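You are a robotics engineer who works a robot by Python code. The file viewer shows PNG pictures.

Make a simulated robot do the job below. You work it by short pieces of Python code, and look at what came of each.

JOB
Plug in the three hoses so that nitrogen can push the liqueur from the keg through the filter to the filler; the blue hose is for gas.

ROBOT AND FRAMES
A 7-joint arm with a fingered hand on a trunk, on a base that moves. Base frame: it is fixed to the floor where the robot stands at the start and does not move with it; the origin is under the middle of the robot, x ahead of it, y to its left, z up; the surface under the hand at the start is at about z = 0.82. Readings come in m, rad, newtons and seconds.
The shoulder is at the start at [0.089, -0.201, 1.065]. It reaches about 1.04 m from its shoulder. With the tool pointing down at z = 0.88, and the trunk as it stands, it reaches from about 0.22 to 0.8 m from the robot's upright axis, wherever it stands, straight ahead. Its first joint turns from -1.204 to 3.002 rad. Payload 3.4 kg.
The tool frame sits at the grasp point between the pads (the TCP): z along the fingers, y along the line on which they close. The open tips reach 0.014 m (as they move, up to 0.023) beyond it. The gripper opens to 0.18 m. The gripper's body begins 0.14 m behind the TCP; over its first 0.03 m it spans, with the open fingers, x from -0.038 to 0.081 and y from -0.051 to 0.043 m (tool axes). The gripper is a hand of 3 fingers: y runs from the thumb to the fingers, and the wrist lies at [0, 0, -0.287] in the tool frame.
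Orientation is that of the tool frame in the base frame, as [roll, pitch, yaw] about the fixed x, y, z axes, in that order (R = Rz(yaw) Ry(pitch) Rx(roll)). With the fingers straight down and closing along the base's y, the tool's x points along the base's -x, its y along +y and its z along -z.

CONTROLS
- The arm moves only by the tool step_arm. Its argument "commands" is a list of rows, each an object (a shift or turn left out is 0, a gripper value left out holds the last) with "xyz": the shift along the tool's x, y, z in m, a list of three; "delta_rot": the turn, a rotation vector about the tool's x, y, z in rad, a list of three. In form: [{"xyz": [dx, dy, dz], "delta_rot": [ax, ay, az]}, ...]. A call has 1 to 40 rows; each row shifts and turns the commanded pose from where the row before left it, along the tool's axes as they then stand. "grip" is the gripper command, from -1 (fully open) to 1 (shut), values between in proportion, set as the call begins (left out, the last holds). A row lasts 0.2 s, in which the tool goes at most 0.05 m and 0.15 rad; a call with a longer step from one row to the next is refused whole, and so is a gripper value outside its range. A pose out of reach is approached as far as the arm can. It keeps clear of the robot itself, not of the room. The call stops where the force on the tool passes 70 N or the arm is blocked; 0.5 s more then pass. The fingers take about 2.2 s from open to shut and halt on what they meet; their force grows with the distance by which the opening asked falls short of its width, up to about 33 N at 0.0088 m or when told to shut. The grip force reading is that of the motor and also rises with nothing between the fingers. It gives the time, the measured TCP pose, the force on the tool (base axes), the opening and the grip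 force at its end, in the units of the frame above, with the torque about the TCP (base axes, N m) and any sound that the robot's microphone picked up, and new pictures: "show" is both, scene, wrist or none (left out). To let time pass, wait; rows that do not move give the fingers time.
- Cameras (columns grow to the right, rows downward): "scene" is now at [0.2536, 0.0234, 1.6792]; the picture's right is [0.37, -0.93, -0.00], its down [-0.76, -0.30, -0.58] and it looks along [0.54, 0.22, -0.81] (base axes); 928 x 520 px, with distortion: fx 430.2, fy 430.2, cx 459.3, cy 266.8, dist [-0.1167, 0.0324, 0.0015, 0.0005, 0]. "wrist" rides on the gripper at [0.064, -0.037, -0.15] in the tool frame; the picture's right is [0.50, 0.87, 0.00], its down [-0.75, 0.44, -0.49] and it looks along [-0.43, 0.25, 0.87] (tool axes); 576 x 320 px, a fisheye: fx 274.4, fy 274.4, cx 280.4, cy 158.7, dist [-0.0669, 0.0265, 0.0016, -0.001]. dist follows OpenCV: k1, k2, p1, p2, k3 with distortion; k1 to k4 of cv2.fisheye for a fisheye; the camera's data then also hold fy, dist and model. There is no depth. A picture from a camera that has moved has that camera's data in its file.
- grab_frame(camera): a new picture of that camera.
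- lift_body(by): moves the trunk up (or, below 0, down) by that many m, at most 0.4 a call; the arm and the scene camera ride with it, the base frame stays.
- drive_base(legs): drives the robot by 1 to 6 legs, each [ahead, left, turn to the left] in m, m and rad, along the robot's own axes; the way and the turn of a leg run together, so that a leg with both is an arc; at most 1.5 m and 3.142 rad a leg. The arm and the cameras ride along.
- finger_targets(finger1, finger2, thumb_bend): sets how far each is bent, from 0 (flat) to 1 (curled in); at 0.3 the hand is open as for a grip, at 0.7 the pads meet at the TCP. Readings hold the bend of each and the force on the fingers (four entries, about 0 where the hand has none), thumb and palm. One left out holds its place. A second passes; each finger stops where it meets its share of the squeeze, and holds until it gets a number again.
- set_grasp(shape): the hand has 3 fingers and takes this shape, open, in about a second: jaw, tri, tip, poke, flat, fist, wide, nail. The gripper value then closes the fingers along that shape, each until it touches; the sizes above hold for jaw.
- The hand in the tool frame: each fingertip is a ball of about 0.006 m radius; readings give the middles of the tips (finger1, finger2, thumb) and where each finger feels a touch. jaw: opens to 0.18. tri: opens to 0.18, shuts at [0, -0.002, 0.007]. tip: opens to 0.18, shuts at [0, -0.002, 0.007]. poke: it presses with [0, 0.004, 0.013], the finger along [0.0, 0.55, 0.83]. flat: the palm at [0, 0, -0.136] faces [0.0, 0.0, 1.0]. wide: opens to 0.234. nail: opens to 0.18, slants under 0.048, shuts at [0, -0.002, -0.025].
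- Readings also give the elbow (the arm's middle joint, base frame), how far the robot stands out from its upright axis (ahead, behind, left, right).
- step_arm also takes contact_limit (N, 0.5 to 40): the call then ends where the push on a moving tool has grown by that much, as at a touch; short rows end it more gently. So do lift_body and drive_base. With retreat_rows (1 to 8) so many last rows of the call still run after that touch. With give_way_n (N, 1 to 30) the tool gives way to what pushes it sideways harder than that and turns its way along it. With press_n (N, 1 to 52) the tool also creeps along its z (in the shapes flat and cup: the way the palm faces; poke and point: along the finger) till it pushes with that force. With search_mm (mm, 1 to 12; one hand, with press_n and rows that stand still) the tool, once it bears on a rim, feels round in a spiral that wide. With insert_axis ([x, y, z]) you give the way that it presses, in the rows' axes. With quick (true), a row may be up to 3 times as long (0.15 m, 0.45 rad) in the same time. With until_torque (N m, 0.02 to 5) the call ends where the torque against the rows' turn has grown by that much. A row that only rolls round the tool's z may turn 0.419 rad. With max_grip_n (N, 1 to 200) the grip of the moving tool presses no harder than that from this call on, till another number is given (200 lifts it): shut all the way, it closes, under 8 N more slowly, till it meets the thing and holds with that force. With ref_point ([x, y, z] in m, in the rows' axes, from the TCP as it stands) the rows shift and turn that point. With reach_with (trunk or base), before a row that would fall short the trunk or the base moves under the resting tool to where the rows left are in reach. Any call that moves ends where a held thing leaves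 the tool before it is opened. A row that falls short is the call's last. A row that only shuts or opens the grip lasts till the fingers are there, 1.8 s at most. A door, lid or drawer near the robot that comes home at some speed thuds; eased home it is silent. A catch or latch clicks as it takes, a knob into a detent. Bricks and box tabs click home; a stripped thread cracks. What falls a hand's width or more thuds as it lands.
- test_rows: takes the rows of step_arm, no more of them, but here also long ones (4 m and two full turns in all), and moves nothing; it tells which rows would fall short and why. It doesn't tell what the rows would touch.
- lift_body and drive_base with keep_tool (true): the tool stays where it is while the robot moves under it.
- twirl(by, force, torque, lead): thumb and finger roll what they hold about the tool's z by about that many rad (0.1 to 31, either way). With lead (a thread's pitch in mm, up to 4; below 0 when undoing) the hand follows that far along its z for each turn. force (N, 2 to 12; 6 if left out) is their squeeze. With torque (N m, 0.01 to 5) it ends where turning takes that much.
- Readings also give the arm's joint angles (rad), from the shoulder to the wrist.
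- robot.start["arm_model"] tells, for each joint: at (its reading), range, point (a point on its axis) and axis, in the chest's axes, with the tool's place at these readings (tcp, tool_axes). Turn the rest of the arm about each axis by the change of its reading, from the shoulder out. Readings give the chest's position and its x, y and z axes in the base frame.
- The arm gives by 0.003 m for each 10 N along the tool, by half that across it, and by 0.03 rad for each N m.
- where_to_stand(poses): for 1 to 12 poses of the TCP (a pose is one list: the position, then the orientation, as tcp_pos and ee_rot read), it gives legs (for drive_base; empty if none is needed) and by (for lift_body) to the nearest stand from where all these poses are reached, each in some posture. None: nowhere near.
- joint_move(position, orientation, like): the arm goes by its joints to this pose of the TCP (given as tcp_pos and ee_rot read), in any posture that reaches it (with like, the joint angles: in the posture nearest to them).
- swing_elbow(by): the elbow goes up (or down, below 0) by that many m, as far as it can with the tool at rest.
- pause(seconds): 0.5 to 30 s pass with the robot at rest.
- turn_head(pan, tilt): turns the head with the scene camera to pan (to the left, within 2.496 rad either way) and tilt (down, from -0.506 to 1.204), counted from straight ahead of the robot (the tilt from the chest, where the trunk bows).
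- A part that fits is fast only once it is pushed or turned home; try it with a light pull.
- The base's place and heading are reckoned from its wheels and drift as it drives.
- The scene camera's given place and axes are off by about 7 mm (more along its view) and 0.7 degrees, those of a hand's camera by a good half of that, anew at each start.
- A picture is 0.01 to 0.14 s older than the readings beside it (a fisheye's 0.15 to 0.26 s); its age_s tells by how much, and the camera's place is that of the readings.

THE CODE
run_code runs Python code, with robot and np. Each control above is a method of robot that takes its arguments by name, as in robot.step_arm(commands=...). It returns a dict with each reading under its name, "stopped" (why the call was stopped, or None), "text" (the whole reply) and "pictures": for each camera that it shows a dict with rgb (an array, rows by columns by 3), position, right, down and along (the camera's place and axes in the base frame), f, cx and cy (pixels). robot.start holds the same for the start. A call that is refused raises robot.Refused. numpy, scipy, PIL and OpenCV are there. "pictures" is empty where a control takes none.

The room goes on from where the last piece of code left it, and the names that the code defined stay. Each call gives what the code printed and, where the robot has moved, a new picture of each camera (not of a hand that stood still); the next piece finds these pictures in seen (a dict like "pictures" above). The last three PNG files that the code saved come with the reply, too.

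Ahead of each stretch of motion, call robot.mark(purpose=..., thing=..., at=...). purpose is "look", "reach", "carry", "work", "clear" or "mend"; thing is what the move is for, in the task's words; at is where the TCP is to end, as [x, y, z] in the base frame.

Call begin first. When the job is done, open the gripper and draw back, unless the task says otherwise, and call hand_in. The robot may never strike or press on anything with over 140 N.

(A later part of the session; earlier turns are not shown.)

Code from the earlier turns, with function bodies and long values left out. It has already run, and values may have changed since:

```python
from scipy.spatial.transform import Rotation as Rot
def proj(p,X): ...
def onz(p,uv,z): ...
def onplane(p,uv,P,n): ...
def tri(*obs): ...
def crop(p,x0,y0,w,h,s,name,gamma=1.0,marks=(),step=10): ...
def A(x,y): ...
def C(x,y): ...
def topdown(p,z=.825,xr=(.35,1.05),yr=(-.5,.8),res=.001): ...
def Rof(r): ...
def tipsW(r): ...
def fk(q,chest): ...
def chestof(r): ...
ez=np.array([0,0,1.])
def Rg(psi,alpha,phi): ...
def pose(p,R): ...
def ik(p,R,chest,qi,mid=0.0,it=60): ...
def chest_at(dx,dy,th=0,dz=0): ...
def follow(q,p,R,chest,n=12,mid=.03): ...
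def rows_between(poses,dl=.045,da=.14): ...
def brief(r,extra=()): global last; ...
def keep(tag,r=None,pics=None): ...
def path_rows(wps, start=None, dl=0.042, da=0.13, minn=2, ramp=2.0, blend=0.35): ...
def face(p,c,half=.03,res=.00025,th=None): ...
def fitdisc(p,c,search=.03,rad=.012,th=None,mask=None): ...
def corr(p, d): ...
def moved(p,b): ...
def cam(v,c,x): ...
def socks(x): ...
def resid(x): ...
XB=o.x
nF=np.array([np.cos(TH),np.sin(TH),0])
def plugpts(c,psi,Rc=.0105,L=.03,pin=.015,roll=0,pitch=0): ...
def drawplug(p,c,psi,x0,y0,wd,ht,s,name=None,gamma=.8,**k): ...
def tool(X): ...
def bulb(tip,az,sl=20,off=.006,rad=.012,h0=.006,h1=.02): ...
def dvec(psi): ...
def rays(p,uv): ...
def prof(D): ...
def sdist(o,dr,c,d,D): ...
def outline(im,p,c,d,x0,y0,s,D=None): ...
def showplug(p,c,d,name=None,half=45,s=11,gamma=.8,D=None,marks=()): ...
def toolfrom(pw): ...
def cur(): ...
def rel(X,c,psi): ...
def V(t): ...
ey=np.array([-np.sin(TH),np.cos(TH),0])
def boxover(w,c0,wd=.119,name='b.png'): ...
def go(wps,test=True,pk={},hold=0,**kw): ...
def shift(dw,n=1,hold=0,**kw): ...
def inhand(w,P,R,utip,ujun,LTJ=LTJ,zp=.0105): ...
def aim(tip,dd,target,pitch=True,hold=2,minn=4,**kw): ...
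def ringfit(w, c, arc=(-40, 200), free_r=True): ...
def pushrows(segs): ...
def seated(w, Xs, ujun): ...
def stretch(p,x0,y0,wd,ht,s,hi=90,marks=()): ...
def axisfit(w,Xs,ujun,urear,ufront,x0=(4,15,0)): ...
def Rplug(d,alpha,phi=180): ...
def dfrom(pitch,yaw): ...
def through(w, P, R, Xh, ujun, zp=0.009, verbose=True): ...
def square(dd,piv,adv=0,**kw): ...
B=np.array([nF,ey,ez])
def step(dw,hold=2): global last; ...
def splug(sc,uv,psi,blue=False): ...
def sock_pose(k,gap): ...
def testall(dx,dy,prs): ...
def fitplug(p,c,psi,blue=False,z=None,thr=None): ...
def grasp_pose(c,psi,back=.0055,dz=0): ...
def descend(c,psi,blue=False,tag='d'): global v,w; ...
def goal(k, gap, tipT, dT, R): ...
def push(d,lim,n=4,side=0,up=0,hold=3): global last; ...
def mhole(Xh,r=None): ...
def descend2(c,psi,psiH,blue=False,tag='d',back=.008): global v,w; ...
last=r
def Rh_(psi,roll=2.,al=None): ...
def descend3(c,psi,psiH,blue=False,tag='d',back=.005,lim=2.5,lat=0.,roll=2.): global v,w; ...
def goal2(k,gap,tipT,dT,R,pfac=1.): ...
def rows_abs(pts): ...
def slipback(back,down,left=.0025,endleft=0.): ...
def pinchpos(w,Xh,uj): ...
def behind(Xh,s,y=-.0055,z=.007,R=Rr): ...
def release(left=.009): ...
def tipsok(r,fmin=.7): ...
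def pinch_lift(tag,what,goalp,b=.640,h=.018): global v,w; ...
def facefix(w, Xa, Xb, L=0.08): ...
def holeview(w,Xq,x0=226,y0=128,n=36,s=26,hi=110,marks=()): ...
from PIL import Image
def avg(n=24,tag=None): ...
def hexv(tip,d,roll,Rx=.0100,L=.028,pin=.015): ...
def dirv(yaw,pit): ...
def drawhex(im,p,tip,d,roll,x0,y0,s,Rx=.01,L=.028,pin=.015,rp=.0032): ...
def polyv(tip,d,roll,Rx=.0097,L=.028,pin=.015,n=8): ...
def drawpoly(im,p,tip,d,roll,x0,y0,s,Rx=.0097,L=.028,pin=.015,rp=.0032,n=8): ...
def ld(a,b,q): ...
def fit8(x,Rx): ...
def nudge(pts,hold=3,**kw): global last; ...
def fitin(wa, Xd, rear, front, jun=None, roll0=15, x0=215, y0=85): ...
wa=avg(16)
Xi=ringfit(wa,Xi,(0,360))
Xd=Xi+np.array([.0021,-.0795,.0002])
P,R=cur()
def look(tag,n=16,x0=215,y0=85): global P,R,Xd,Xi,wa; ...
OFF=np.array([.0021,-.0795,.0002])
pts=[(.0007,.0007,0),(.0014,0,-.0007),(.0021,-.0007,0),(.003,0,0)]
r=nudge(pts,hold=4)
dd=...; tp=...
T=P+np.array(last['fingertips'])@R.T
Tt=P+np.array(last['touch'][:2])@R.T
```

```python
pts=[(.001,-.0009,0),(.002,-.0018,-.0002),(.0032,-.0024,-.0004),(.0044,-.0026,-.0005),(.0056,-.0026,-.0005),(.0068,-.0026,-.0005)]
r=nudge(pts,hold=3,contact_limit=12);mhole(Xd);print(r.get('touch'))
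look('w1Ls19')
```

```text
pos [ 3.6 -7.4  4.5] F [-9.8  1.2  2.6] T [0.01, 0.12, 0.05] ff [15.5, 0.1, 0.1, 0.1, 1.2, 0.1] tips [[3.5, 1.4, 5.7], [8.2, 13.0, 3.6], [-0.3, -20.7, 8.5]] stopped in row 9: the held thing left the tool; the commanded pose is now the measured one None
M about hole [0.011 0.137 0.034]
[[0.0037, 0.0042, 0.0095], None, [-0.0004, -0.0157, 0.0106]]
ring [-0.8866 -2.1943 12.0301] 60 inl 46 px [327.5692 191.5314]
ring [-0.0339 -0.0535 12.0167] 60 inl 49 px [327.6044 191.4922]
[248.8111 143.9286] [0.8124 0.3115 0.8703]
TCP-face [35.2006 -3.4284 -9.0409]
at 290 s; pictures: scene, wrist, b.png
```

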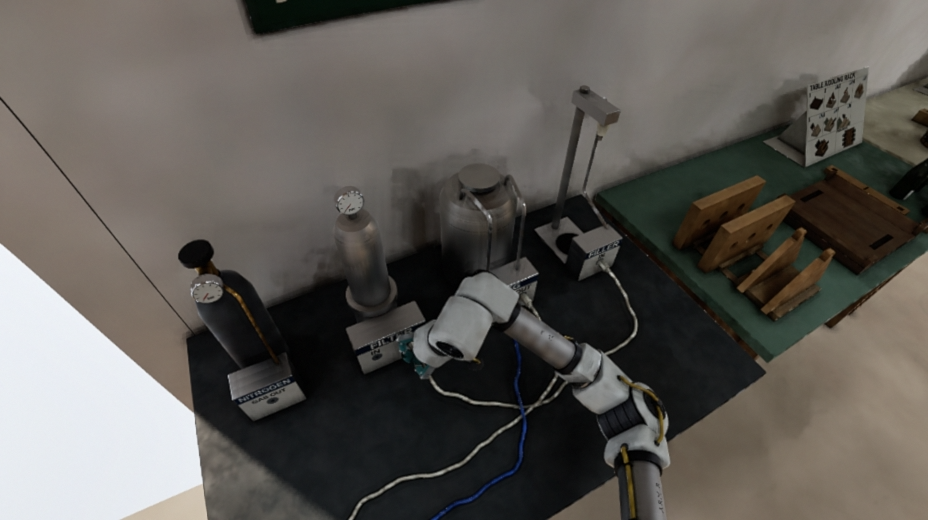

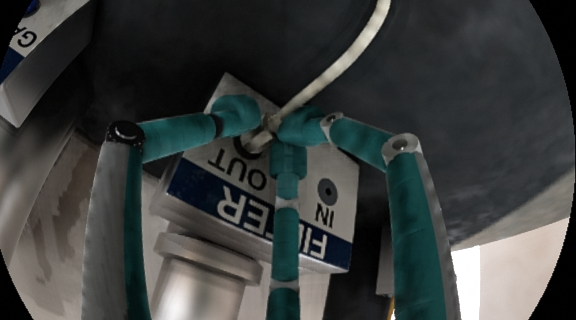

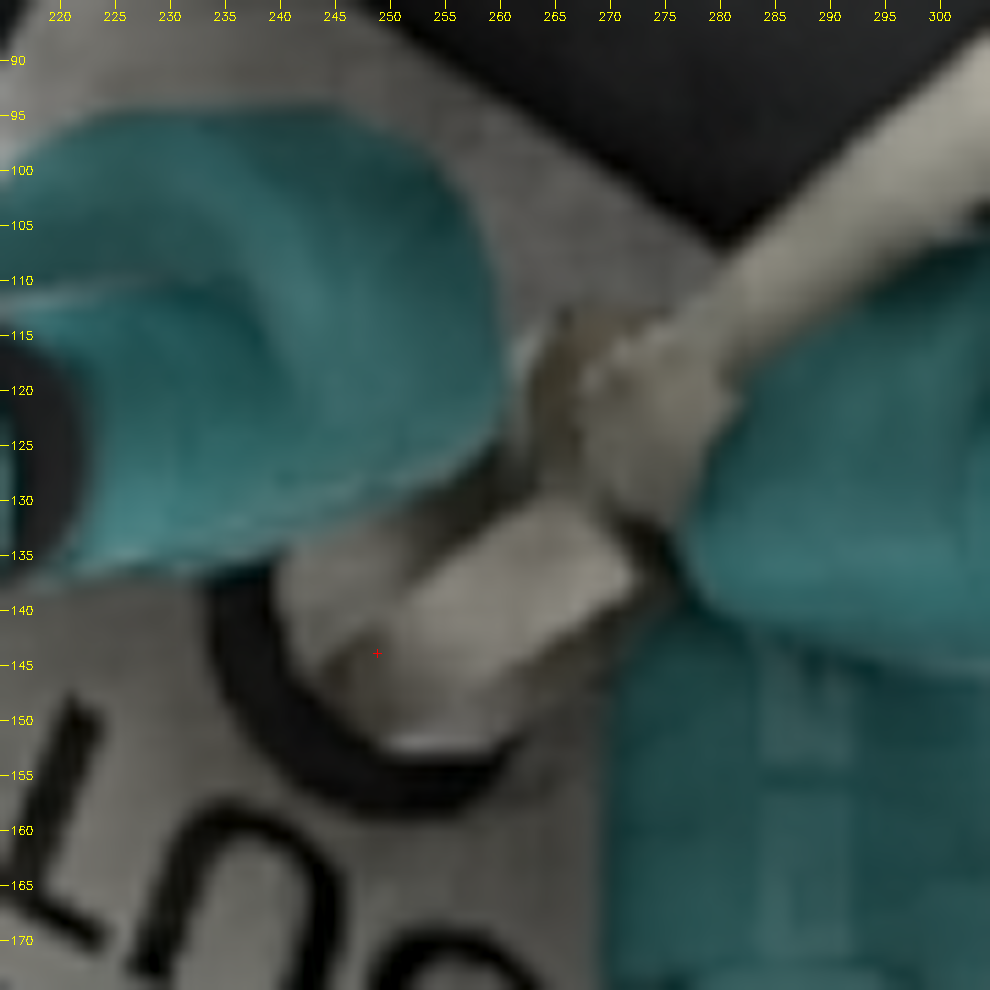

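```python
tp,dd,m=fitin(wa,Xd,{0:(272,136.8),7:(264.5,129),6:(262,119),5:(265,112.5)},{0:(250,153),7:(241.5,146),6:(239.3,136.5),1:(258.5,153)})
brief(last)
T=P+np.array(last['fingertips'])@R.T
print('tips rel. rear face (along,left,up)',((T-(tp-dd*.043))@B.T*1e3).round(1))
Tt=P+np.array([last['touch'][0],last['touch'][2]])@R.T;print('touch',((Tt-(tp-dd*.043))@B.T*1e3).round(1))
```

```text
depth,yaw,pitch,roll,dy,dz [11.4  1.2 -1.1 10.5 -0.2 -0.4] cost 3.18 axis at x=0 [ 0.  -5.6  9.8] behind centre 12.0
{'stopped': 'stopped in row 9: the held thing left the tool; the commanded pose is now the measured one', 't': 289.7, 'tcp_pos': [0.7764, 0.3125, 0.8804], 'ee_rot': [3.089, 0.503, -2.955], 'force': [-8.5, 3.8, -0.8], 'torque': [0.01, 0.12, 0.05], 'finger_gap': 0.0072, 'gripper_force': 7.9, 'bend': [0.71, 0.72, 0.64], 'finger forces': [15.5, 0.1, 0.1, 0.1, 1.2, 0.1], 'fingertips': [[0.0035, 0.0014, 0.0057], [0.0082, 0.013, 0.0036], [-0.0003, -0.0207, 0.0085]], 'joint angles': [1.363, 0.726, -0.721, 1.731, -2.084, 1.684, 2.072]}
  + mean force [-9.84, 0.96, 2.63]
  + touch [[0.0037, 0.0042, 0.0095], None, [-0.0004, -0.0157, 0.0106]]
  + joints allow a turn about the tool's z of [1.222, -5.061]
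  + stopped in row 9 the held thing left the tool; the commanded pose is now the measured one
tips rel. rear face (along,left,up) [[ -4.3   5.9   2.2]
 [-11.5  16.3   2.3]
 [  4.5 -14.9   0.6]]
touch [[-3.2  9.1 -1.1]
 [ 4.6 -9.7 -1. ]]
at 290 s; pictures: a.png
```

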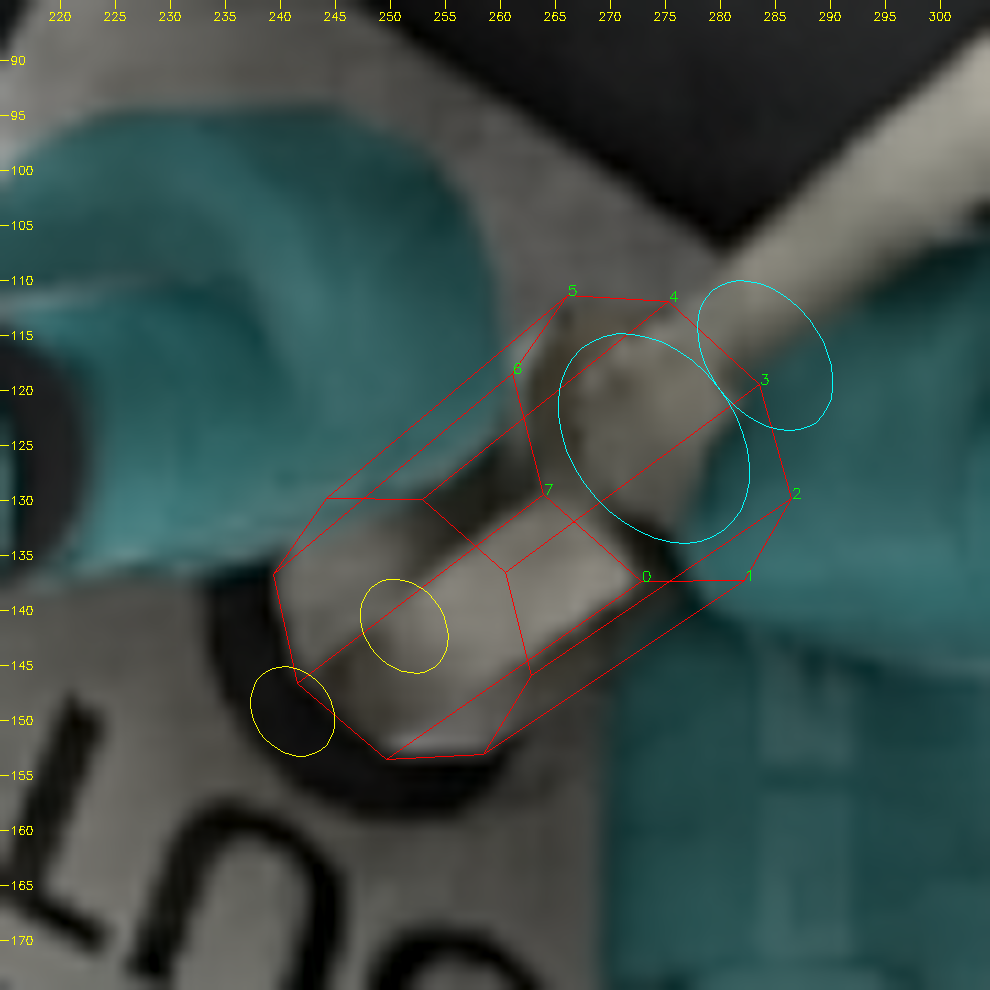

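```python
pts=[(.0013*i,-.0001*i,0) for i in range(1,7)]
r=nudge(pts,hold=3,contact_limit=14);mhole(Xd);print(r.get('touch'))
look('w1Ls20')
```

```text
pos [12.1 -6.9  7.6] F [-11.4   2.    2.9] T [0.03, 0.04, 0.12] ff [10.0, 5.6, 0.0, 0.0, 0.0, 0.1] tips [[6.7, 5.6, 8.2], [-9.2, 3.9, 6.8], [-0.1, -20.5, 8.0]] None snap
M about hole [ 0.012 -0.032  0.094]
[[0.004, 0.0049, 0.0097], [-0.0109, 0.0, 0.0141], None]
ring [ 2.6898  4.1058 11.9499] 42 inl 30 px [334.0263 187.6683]
ring [-0.0004  0.0665 11.895 ] 60 inl 47 px [334.0179 187.7393]
[253.8362 138.1147] [0.8124 0.3088 0.8744]
TCP-face [27.0999 -4.5465 -9.4275]
at 292 s; pictures: scene, wrist, b.png
```

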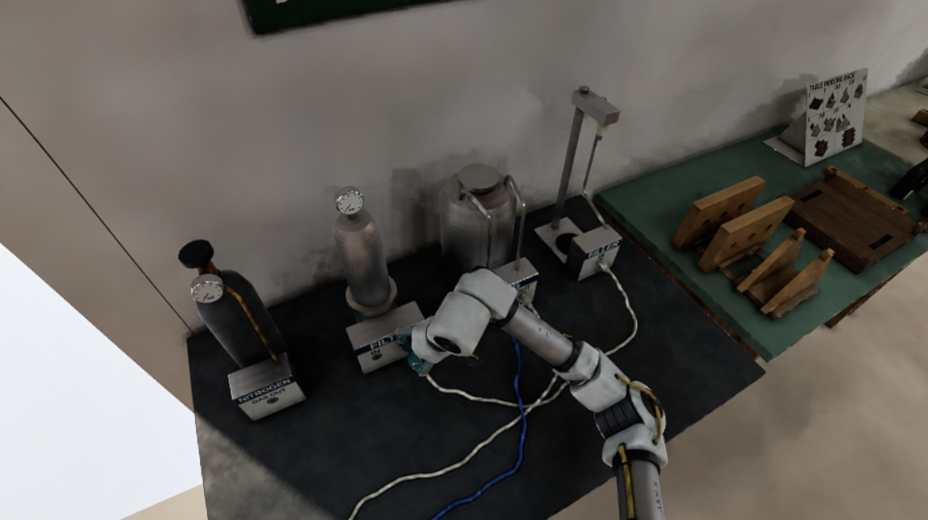

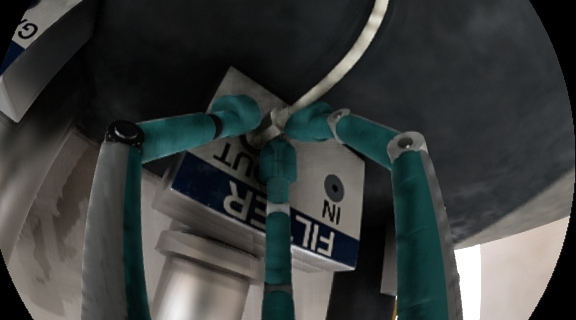

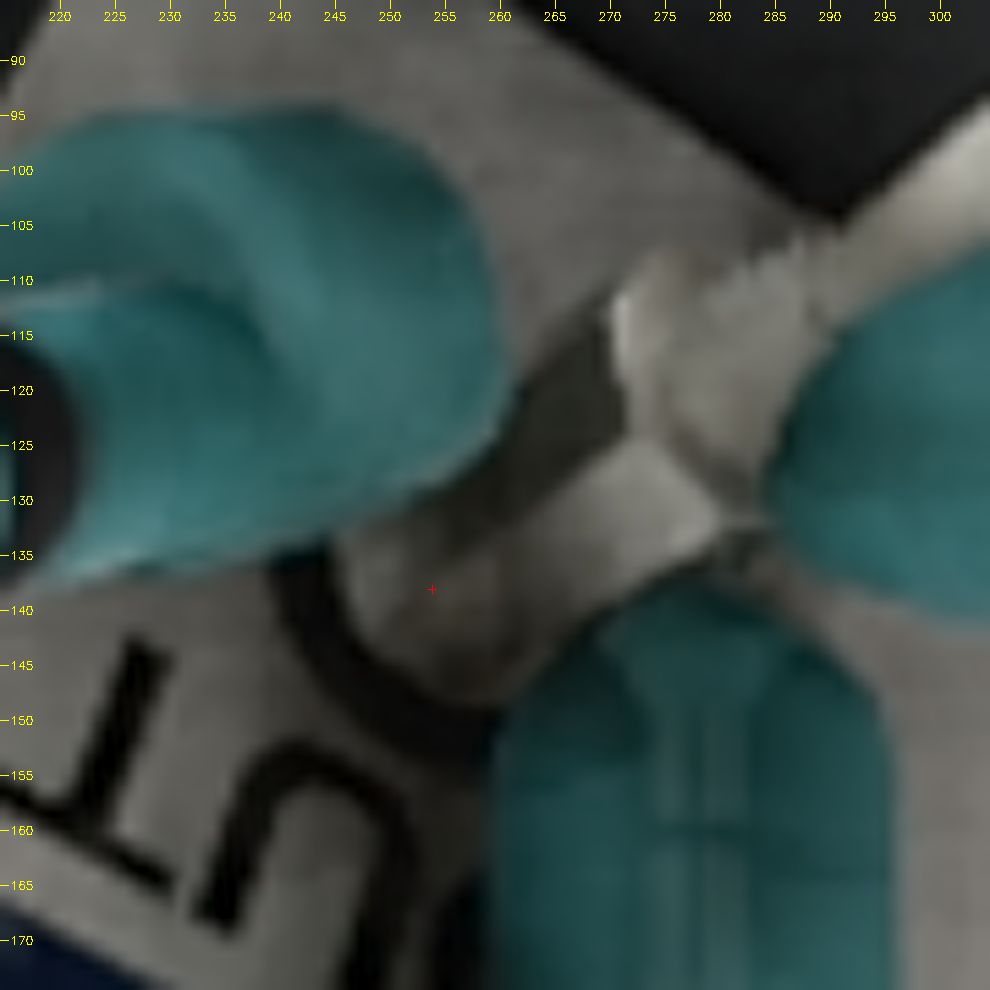

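```python
tp,dd,m=fitin(wa,Xd,{0:(280,131.7),7:(271.7,124.3),6:(270,114)},{0:(255.5,149),7:(247,142.5),6:(244.5,133)})
robot.mark(purpose="work",thing="light pull on the plug in FILTER OUT",at=[float(x) for x in P-nF*.004])
r=nudge([(-.001,.0007,-.0005),(-.002,.0015,-.001)],hold=1)
r=robot.finger_targets(thumb_bend=.675);brief(r)
r=nudge([(-.001*i,0,0) for i in range(1,6)],hold=3,contact_limit=9);print(r.get('touch'))
look('w1Lpull')
```

```text
depth,yaw,pitch,roll,dy,dz [12.5 -0.5 -0.2 12.3  0.4  0. ] cost 2.71 axis at x=0 [ 0.  -5.4 10.4] behind centre 4.7
pos [12.8 -4.8  4.5] F [-5.2  2.7  2.4] T [0.01, 0.06, 0.04] ff [9.1, 3.6, 0.1, 0.0, 0.9, 0.0] tips [[7.7, 1.6, 7.1], [-2.8, 4.3, 6.6], [-0.1, -20.5, 8.0]] None None
{'stopped': None, 't': 294.3, 'tcp_pos': [0.7853, 0.3139, 0.8818], 'ee_rot': [3.092, 0.509, -2.953], 'force': [-3.0, 4.1, 2.1], 'torque': [0.02, 0.01, -0.01], 'finger_gap': 0.0066, 'gripper_force': 4.9, 'bend': [0.69, 0.72, 0.63], 'finger forces': [5.7, 2.8, 0.1, 0.1, 1.8, 0.1], 'fingertips': [[0.0091, 0.001, 0.006], [0.0027, 0.0045, 0.0053], [-0.0001, -0.0193, 0.0056]], 'joint angles': [1.37, 0.714, -0.724, 1.71, -2.098, 1.676, 2.065]}
  + mean force [-5.08, -1.6, 4.28]
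  + touch [[0.0059, 0.0007, 0.0083], [0.004, 0.0011, 0.0057], [0.0008, -0.0153, 0.0072]]
pos [11.  -8.5  9.9] F [2.3 1.2 8.5] T [-0.01, -0.05, 0.01] ff [1.6, 0.0, 0.0, 0.1, 4.5, 0.1] tips [[9.2, 3.4, 8.6], [-12.4, -6.5, 7.6], [0.3, -9.8, 5.8]] stopped in row 7: the force on the tool changed by as much as was asked; the commanded pose now lies on the row's line, as far along as the tool got None
[[0.0053, 0.0032, 0.0111], None, [0.0018, -0.0091, 0.0116]]
ring [-1.4038 -2.9988 12.0678] 60 inl 46 px [335.9982 182.7818]
ring [ 0.0585 -0.0764 12.0434] 60 inl 43 px [335.9615 182.672 ]
[257.1964 133.5474] [0.8124 0.3102 0.8714]
TCP-face [ 27.7554  -3.215  -14.2212]
at 296 s; pictures: scene, wrist, a.png, b.png
```

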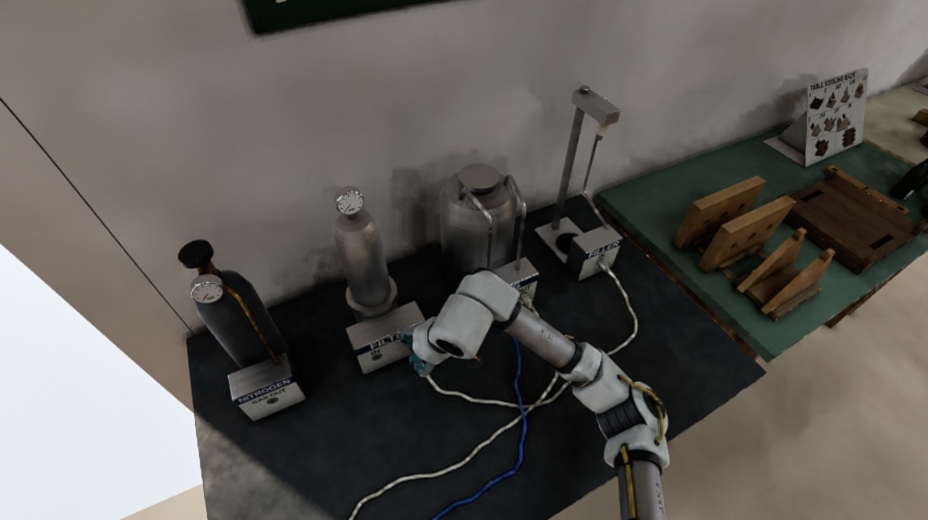

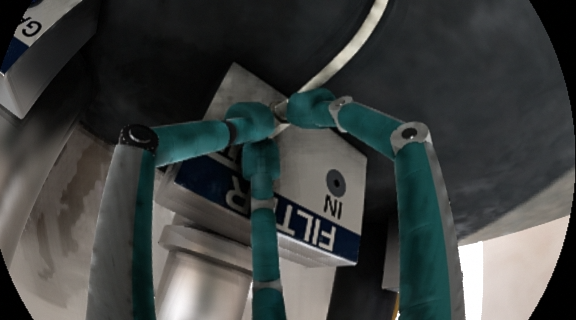

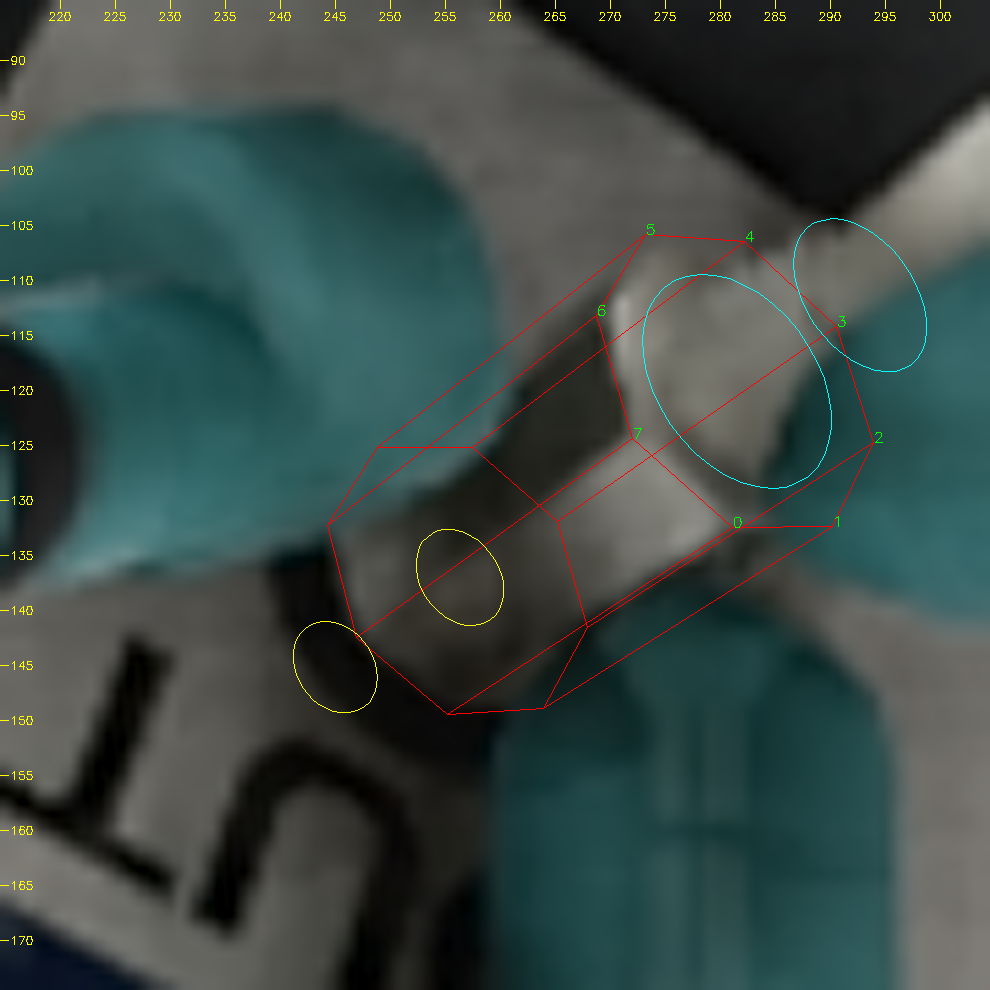

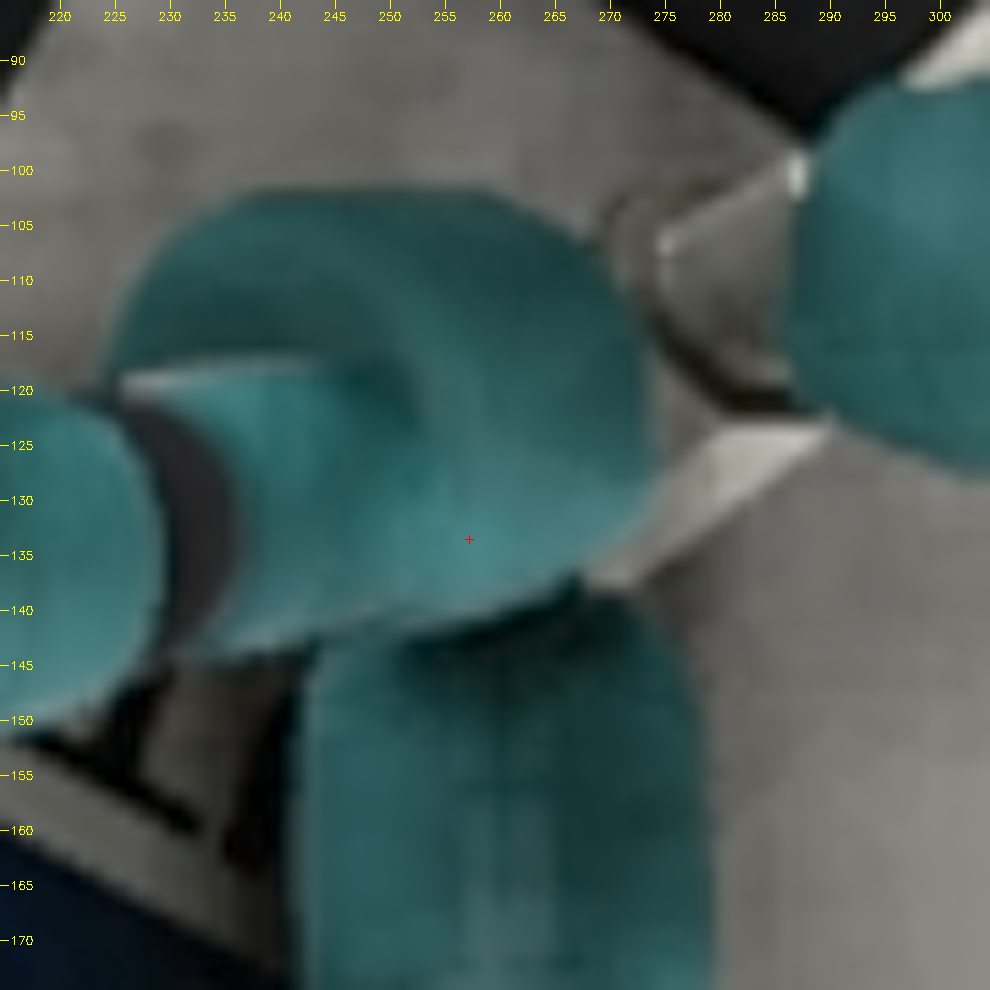

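```python
P,R=cur()
Rn=Rot.from_rotvec(ez*np.radians(-4)).as_matrix()@Rot.from_rotvec(ey*np.radians(-2)).as_matrix()@R
Pn=Xd-nF*.0215-Rn@np.array([0,-.0115,.007]);print('move',B@(Pn-P)*1e3)
robot.mark(purpose="mend",thing="white hose plug in FILTER OUT",at=[float(x) for x in Pn])
r=robot.finger_targets(finger1=.7,finger2=.7,thumb_bend=.59);brief(r)
lat=(Pn-P)@ey
wps=[(P+ey*(lat+.001)+ez*.0005,Rn),(Pn+ey*.001,Rn),(Pn,Rn)]
r=go(wps,pk=dict(dl=.004,da=.04,ramp=1),hold=3,contact_limit=6)
if r and r['stopped'] and 'left the tool' in r['stopped']:
    r=go(wps,pk=dict(dl=.004,da=.04,ramp=1),hold=3,contact_limit=6)
look('w1Ls21')
```

```text
move [ 1.2792  7.5314 -7.8179]
{'stopped': None, 't': 297.7, 'tcp_pos': [0.7819, 0.3122, 0.8855], 'ee_rot': [3.09, 0.518, -2.96], 'force': [-2.3, 1.5, 1.1], 'torque': [0.04, 0.01, 0.03], 'finger_gap': 0.0183, 'gripper_force': 1.6, 'bend': [0.7, 0.7, 0.59], 'finger forces': [1.9, 1.1, 0.1, 0.0, 0.1, 0.0], 'fingertips': [[0.0061, 0.0028, 0.0061], [-0.0056, 0.0032, 0.0071], [-0.0001, -0.0299, 0.0068]], 'joint angles': [1.365, 0.726, -0.717, 1.726, -2.093, 1.674, 2.07]}
  + mean force [-3.71, 0.21, 1.89]
  + touch [[0.0024, 0.0018, 0.0092], [-0.0057, 0.0004, 0.0133], None]
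{'stopped': 'stopped in row 3: the held thing left the tool; the commanded pose is now the measured one', 't': 298.7, 'tcp_pos': [0.7815, 0.3128, 0.8873], 'ee_rot': [3.093, 0.527, -2.969], 'force': [-2.3, 0.5, 1.2], 'torque': [0.03, 0.02, 0.01], 'finger_gap': 0.0196, 'gripper_force': 0.7, 'bend': [0.7, 0.7, 0.59], 'finger forces': [2.4, 0.0, 0.0, 0.0, 0.0, 0.0], 'fingertips': [[0.0043, 0.0036, 0.0079], [-0.0067, 0.0032, 0.0081], [-0.0001, -0.0299, 0.0068]], 'joint angles': [1.368, 0.723, -0.719, 1.738, -2.105, 1.679, 2.089]}
  + touch [[0.0029, 0.0021, 0.0108], None, None]
  + joints allow a turn about the tool's z of [1.222, -5.236]
  + stopped in row 3 the held thing left the tool; the commanded pose is now the measured one
rows 7 err mm [-4.1399 -7.421   9.5455] deg [-0.2476  1.7632  3.2877]
{'stopped': None, 't': 301.1, 'tcp_pos': [0.7852, 0.32, 0.8755], 'ee_rot': [3.093, 0.55, -3.033], 'force': [0.2, 0.3, 1.1], 'torque': [-0.01, -0.03, 0.0], 'finger_gap': 0.0194, 'gripper_force': 0.5, 'bend': [0.7, 0.7, 0.6], 'finger forces': [1.8, 0.0, 0.0, 0.0, 0.1, 0.1], 'fingertips': [[0.0054, 0.0036, 0.0074], [-0.0067, 0.0032, 0.0081], [0.0002, -0.0315, 0.0082]], 'joint angles': [1.351, 0.71, -0.733, 1.77, -2.166, 1.669, 2.175]}
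  + mean force [0.04, 0.69, 0.03]
  + touch [[0.0033, 0.0007, 0.0071], None, None]
  + joints allow a turn about the tool's z of [1.222, -5.236]
rows 6 err mm [-0.4399 -0.221  -2.2545] deg [-0.0439  0.4605 -0.3788]
ring [ 1.3771  1.0074 12.0072] 60 inl 47 px [335.5829 188.4064]
ring [ 0.0584  0.0045 12.0409] 60 inl 50 px [335.5284 188.3821]
[246.5951 140.0931] [0.8124 0.3087 0.8724]
TCP-face [ 25.9297 -11.3248  -3.2554]
at 301 s; pictures: scene, wrist, b.png
```

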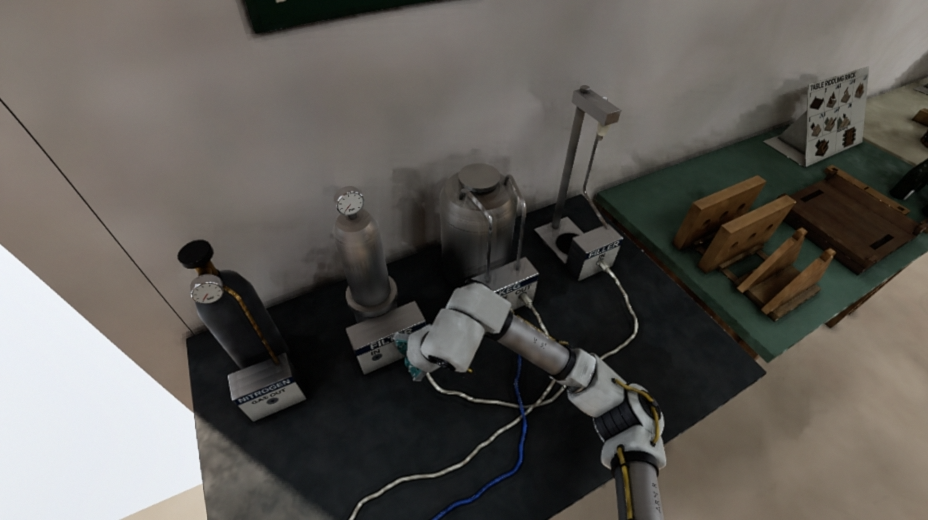

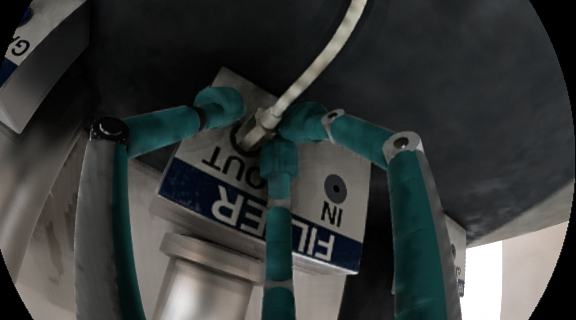

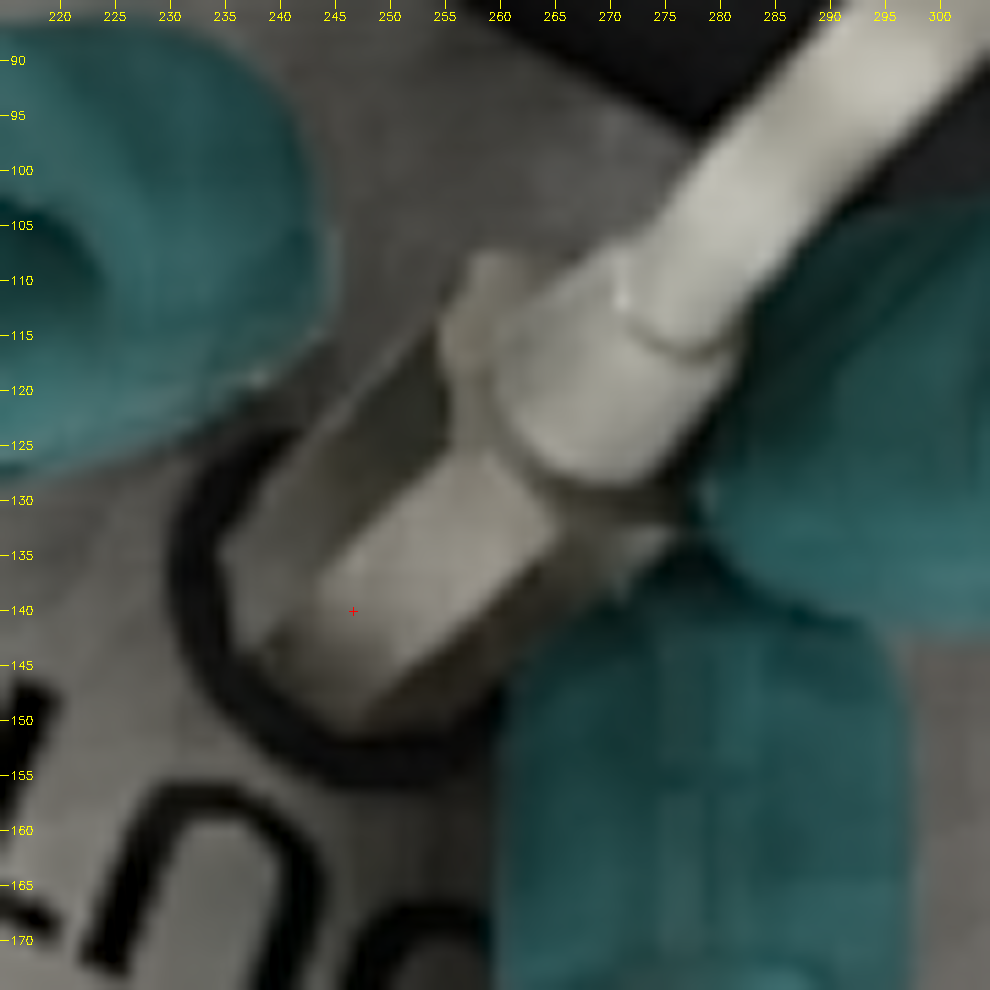

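```python
tp,dd,m=fitin(wa,Xd,{0:(265.5,132.5),7:(256,125),6:(254.3,114.5),5:(257.5,107.5)},{0:(245.5,151.5),7:(236.3,145),6:(234.3,134.5)},(276.3,111))
robot.mark(purpose="work",thing="light pull on the plug in FILTER OUT",at=[float(x) for x in P-nF*.003])
Pa=np.array(last['tcp_pos'])
r=nudge([(0,-.0012,0)],hold=0)
r=robot.finger_targets(thumb_bend=.665);brief(r)
r=nudge([(-.001*i,0,0) for i in range(1,5)],hold=3,contact_limit=7);print(r.get('touch'))
look('w1Lpull2')
```

```text
depth,yaw,pitch,roll,dy,dz [14.5  0.8  1.  10.6 -0.  -0.3] cost 3.01 axis at x=0 [  0.  -12.1   4.1] behind centre 7.9
pos [-0.8 -1.1  0.8] F [0.  0.3 0.3] T [0.01, 0.01, 0.02] ff [1.4, 0.0, 0.0, 0.0, 0.0, 0.0] tips [[5.4, 3.5, 7.7], [-6.7, 3.2, 8.1], [0.2, -31.5, 8.2]] None None
{'stopped': None, 't': 303.3, 'tcp_pos': [0.7843, 0.3168, 0.8772], 'ee_rot': [3.091, 0.549, -3.031], 'force': [-2.6, -2.0, 0.3], 'torque': [0.0, 0.07, -0.02], 'finger_gap': 0.009, 'gripper_force': 5.3, 'bend': [0.69, 0.69, 0.65], 'finger forces': [3.8, 2.5, 0.0, 0.1, 4.2, 0.1], 'fingertips': [[0.0085, 0.0023, 0.0081], [-0.007, 0.0042, 0.0087], [0.0, -0.0199, 0.0083]], 'joint angles': [1.353, 0.712, -0.733, 1.77, -2.162, 1.674, 2.175]}
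  + mean force [-1.0, -2.79, 0.05]
  + touch [[0.0043, 0.0013, 0.0096], [-0.0051, 0.0008, 0.0085], [-0.0012, -0.0164, 0.0077]]
pos [-1.7 -2.8  0.4] F [ 2.4 -3.8  0.1] T [0.01, 0.02, 0.03] ff [0.0, 8.6, 0.0, 0.1, 12.1, 0.0] tips [[2.7, 8.0, 8.7], [-7.4, 5.3, 8.3], [-0.8, -18.3, 6.9]] None None
[None, [-0.0061, 0.0018, 0.0084], [-0.0005, -0.0165, 0.0061]]
ring [ 0.0815  0.5699 11.9845] 60 inl 49 px [335.8392 190.582 ]
ring [ 0.0176 -0.0488 11.9754] 60 inl 50 px [335.8318 190.5186]
[247.9716 143.2162] [0.8124 0.3086 0.8729]
TCP-face [27.9443 -9.1417 -2.8215]
at 305 s; pictures: scene, wrist, a.png, b.png
```

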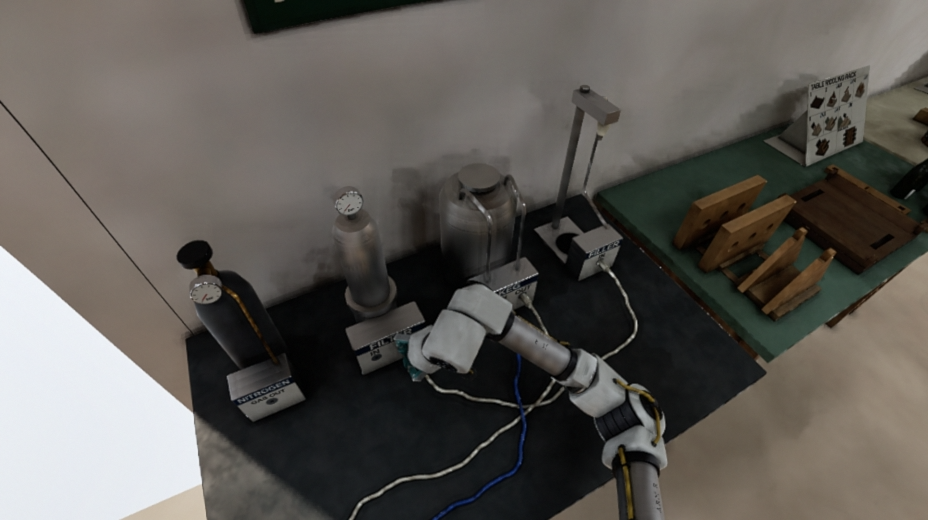

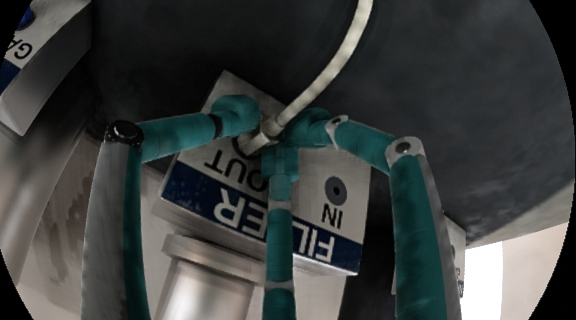

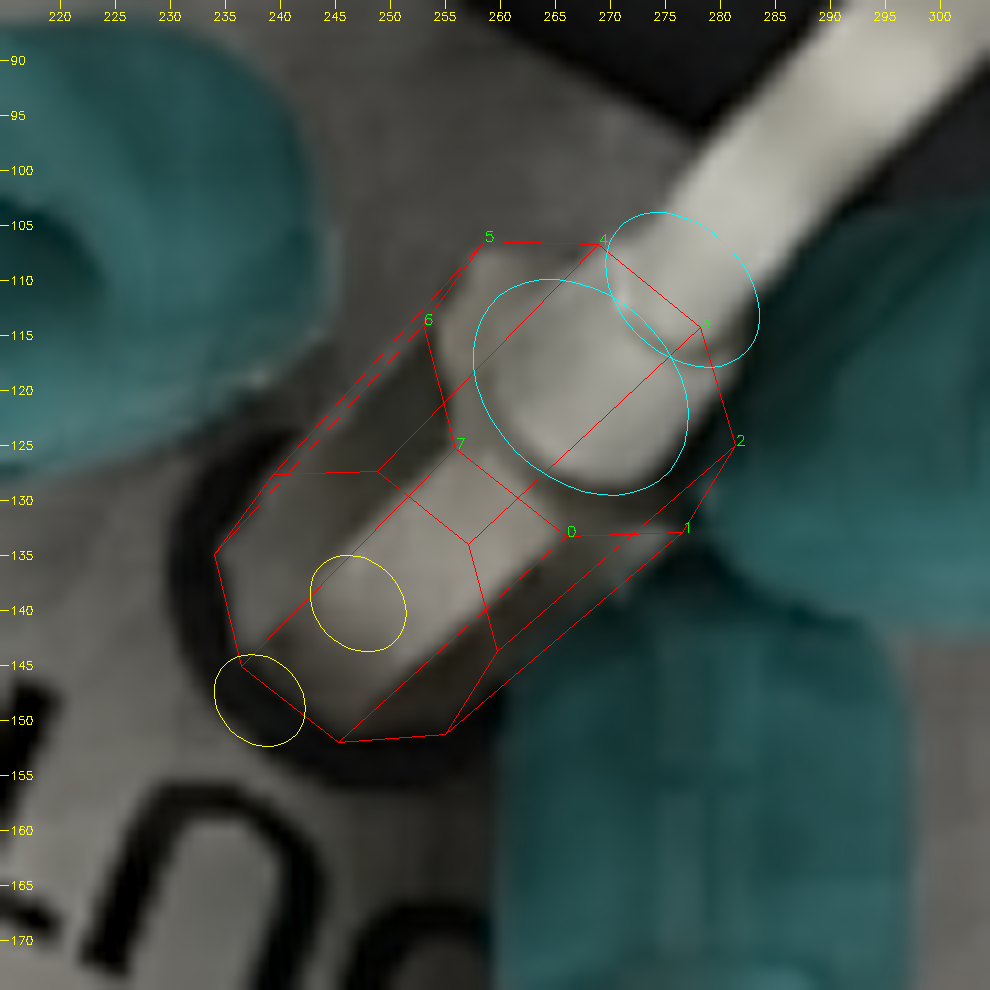

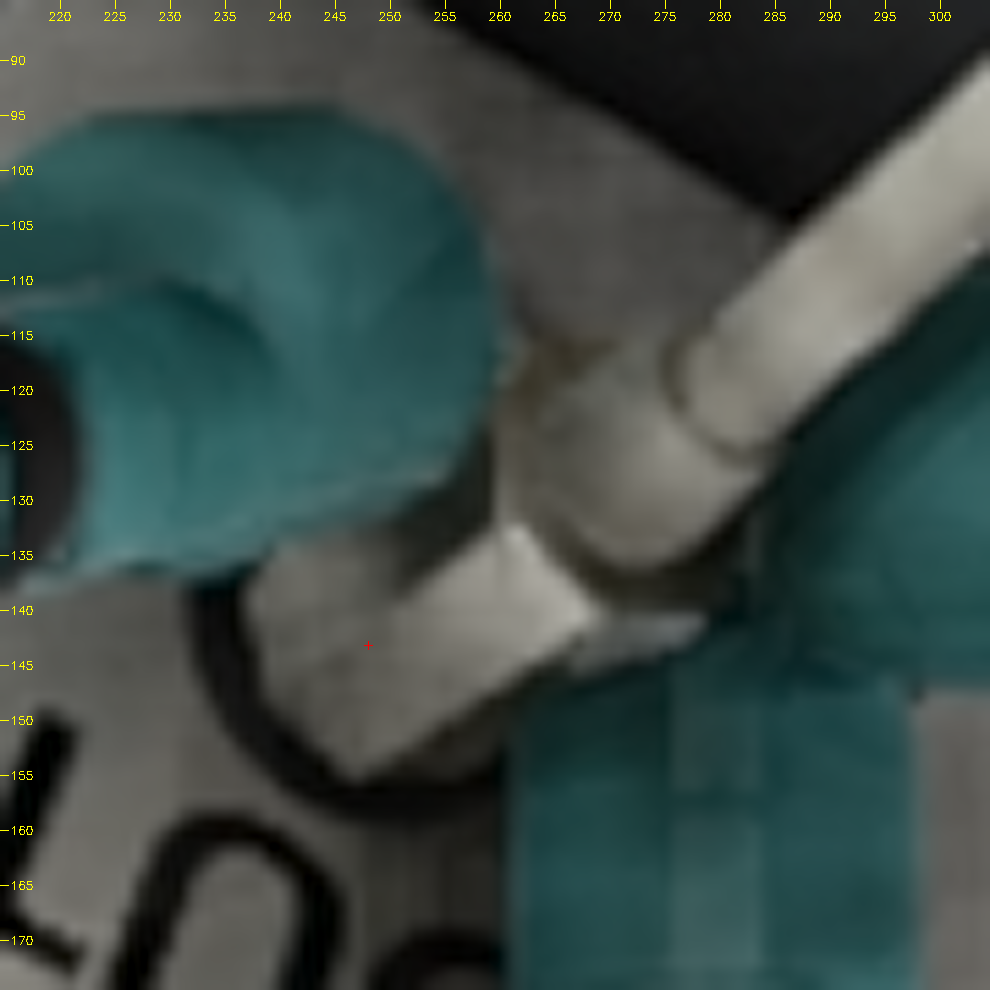

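```python
r=nudge([(-.001,-.0008,0),(-.0022,-.0016,0)],hold=3,contact_limit=6);print(r.get('touch'))
look('w1Lpull3');Image.fromarray(crop(wa,215,85,90,90,11,None,.7,step=5,marks=[proj(wa,Xd)])).save('a.png')
r=release()
r=robot.turn_head(pan=.15,tilt=1.0);brief(r)
v=keep('afterw1L');sc=cam(v,'scene',XB);w=cam(v,'wrist',XB)
Image.fromarray(crop(w,190,130,110,110,9,None,.7)).save('b.png')
```

```text
pos [-4.9 -3.   2.1] F [ 2.9 -2.5  0.1] T [0.03, 0.01, 0.02] ff [1.0, 9.2, 0.0, 0.1, 11.9, 0.0] tips [[5.1, 2.6, 7.1], [-6.8, 4.8, 9.4], [-0.1, -18.6, 7.8]] None None
[[-0.0001, 0.0024, 0.0106], [-0.0063, 0.0008, 0.0091], [-0.001, -0.0156, 0.0081]]
ring [ 0.0217  0.4514 11.9931] 60 inl 43 px [334.3048 190.5445]
ring [ 0.0094 -0.0174 11.9692] 60 inl 45 px [334.2994 190.5206]
[247.613  143.8725] [0.8124 0.3086 0.8733]
TCP-face [30.5449 -8.4235 -3.8549]
{'stopped': None, 't': 308.4, 'tcp_pos': [0.7809, 0.3169, 0.8774], 'ee_rot': [3.092, 0.551, -3.032], 'force': [0.4, 0.3, -0.5], 'torque': [0.0, 0.04, -0.01], 'finger_gap': 0.0265, 'gripper_force': 0.1, 'bend': [0.7, 0.69, 0.57], 'finger forces': [0.0, 0.1, 0.0, 0.1, 0.0, 0.1], 'fingertips': [[0.0062, 0.004, 0.0071], [-0.006, 0.0039, 0.0093], [0.0, -0.0368, 0.0075]], 'joint angles': [1.346, 0.721, -0.728, 1.787, -2.159, 1.674, 2.182]}
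  + mean force [0.37, 0.35, 0.13]
{'stopped': None, 't': 310.2, 'tcp_pos': [0.7613, 0.3249, 0.9167], 'ee_rot': [3.098, 0.557, -3.03], 'force': [0.1, -0.8, 0.1], 'torque': [0.01, -0.01, 0.01], 'finger_gap': 0.0252, 'gripper_force': 0.0, 'bend': [0.7, 0.7, 0.57], 'finger forces': [0.0, 0.1, 0.1, 0.0, 0.1, 0.0], 'fingertips': [[0.0062, 0.004, 0.0071], [-0.006, 0.0025, 0.007], [0.0, -0.0361, 0.0079]], 'joint angles': [1.41, 0.707, -0.709, 1.831, -2.122, 1.765, 2.224]}
  + joints allow a turn about the tool's z of [0.873, -5.411]
rows 6 err mm [-2.1462  0.1413 -0.4731] deg [-0.2521 -0.1967 -0.1915]
{'stopped': None, 't': 311.6, 'tcp_pos': [0.7619, 0.3248, 0.9178], 'ee_rot': [3.098, 0.557, -3.03], 'force': [0.5, -0.1, 0.4], 'torque': [-0.04, -0.01, 0.05], 'finger_gap': 0.0252, 'gripper_force': 0.1, 'bend': [0.7, 0.7, 0.57], 'finger forces': [0.1, 0.1, 0.0, 0.0, 0.0, 0.0], 'fingertips': [[0.0062, 0.004, 0.0071], [-0.006, 0.0025, 0.007], [0.0, -0.0361, 0.0079]], 'joint angles': [1.41, 0.707, -0.71, 1.829, -2.124, 1.763, 2.224]}
at 312 s; pictures: scene, wrist, a.png, b.png
```

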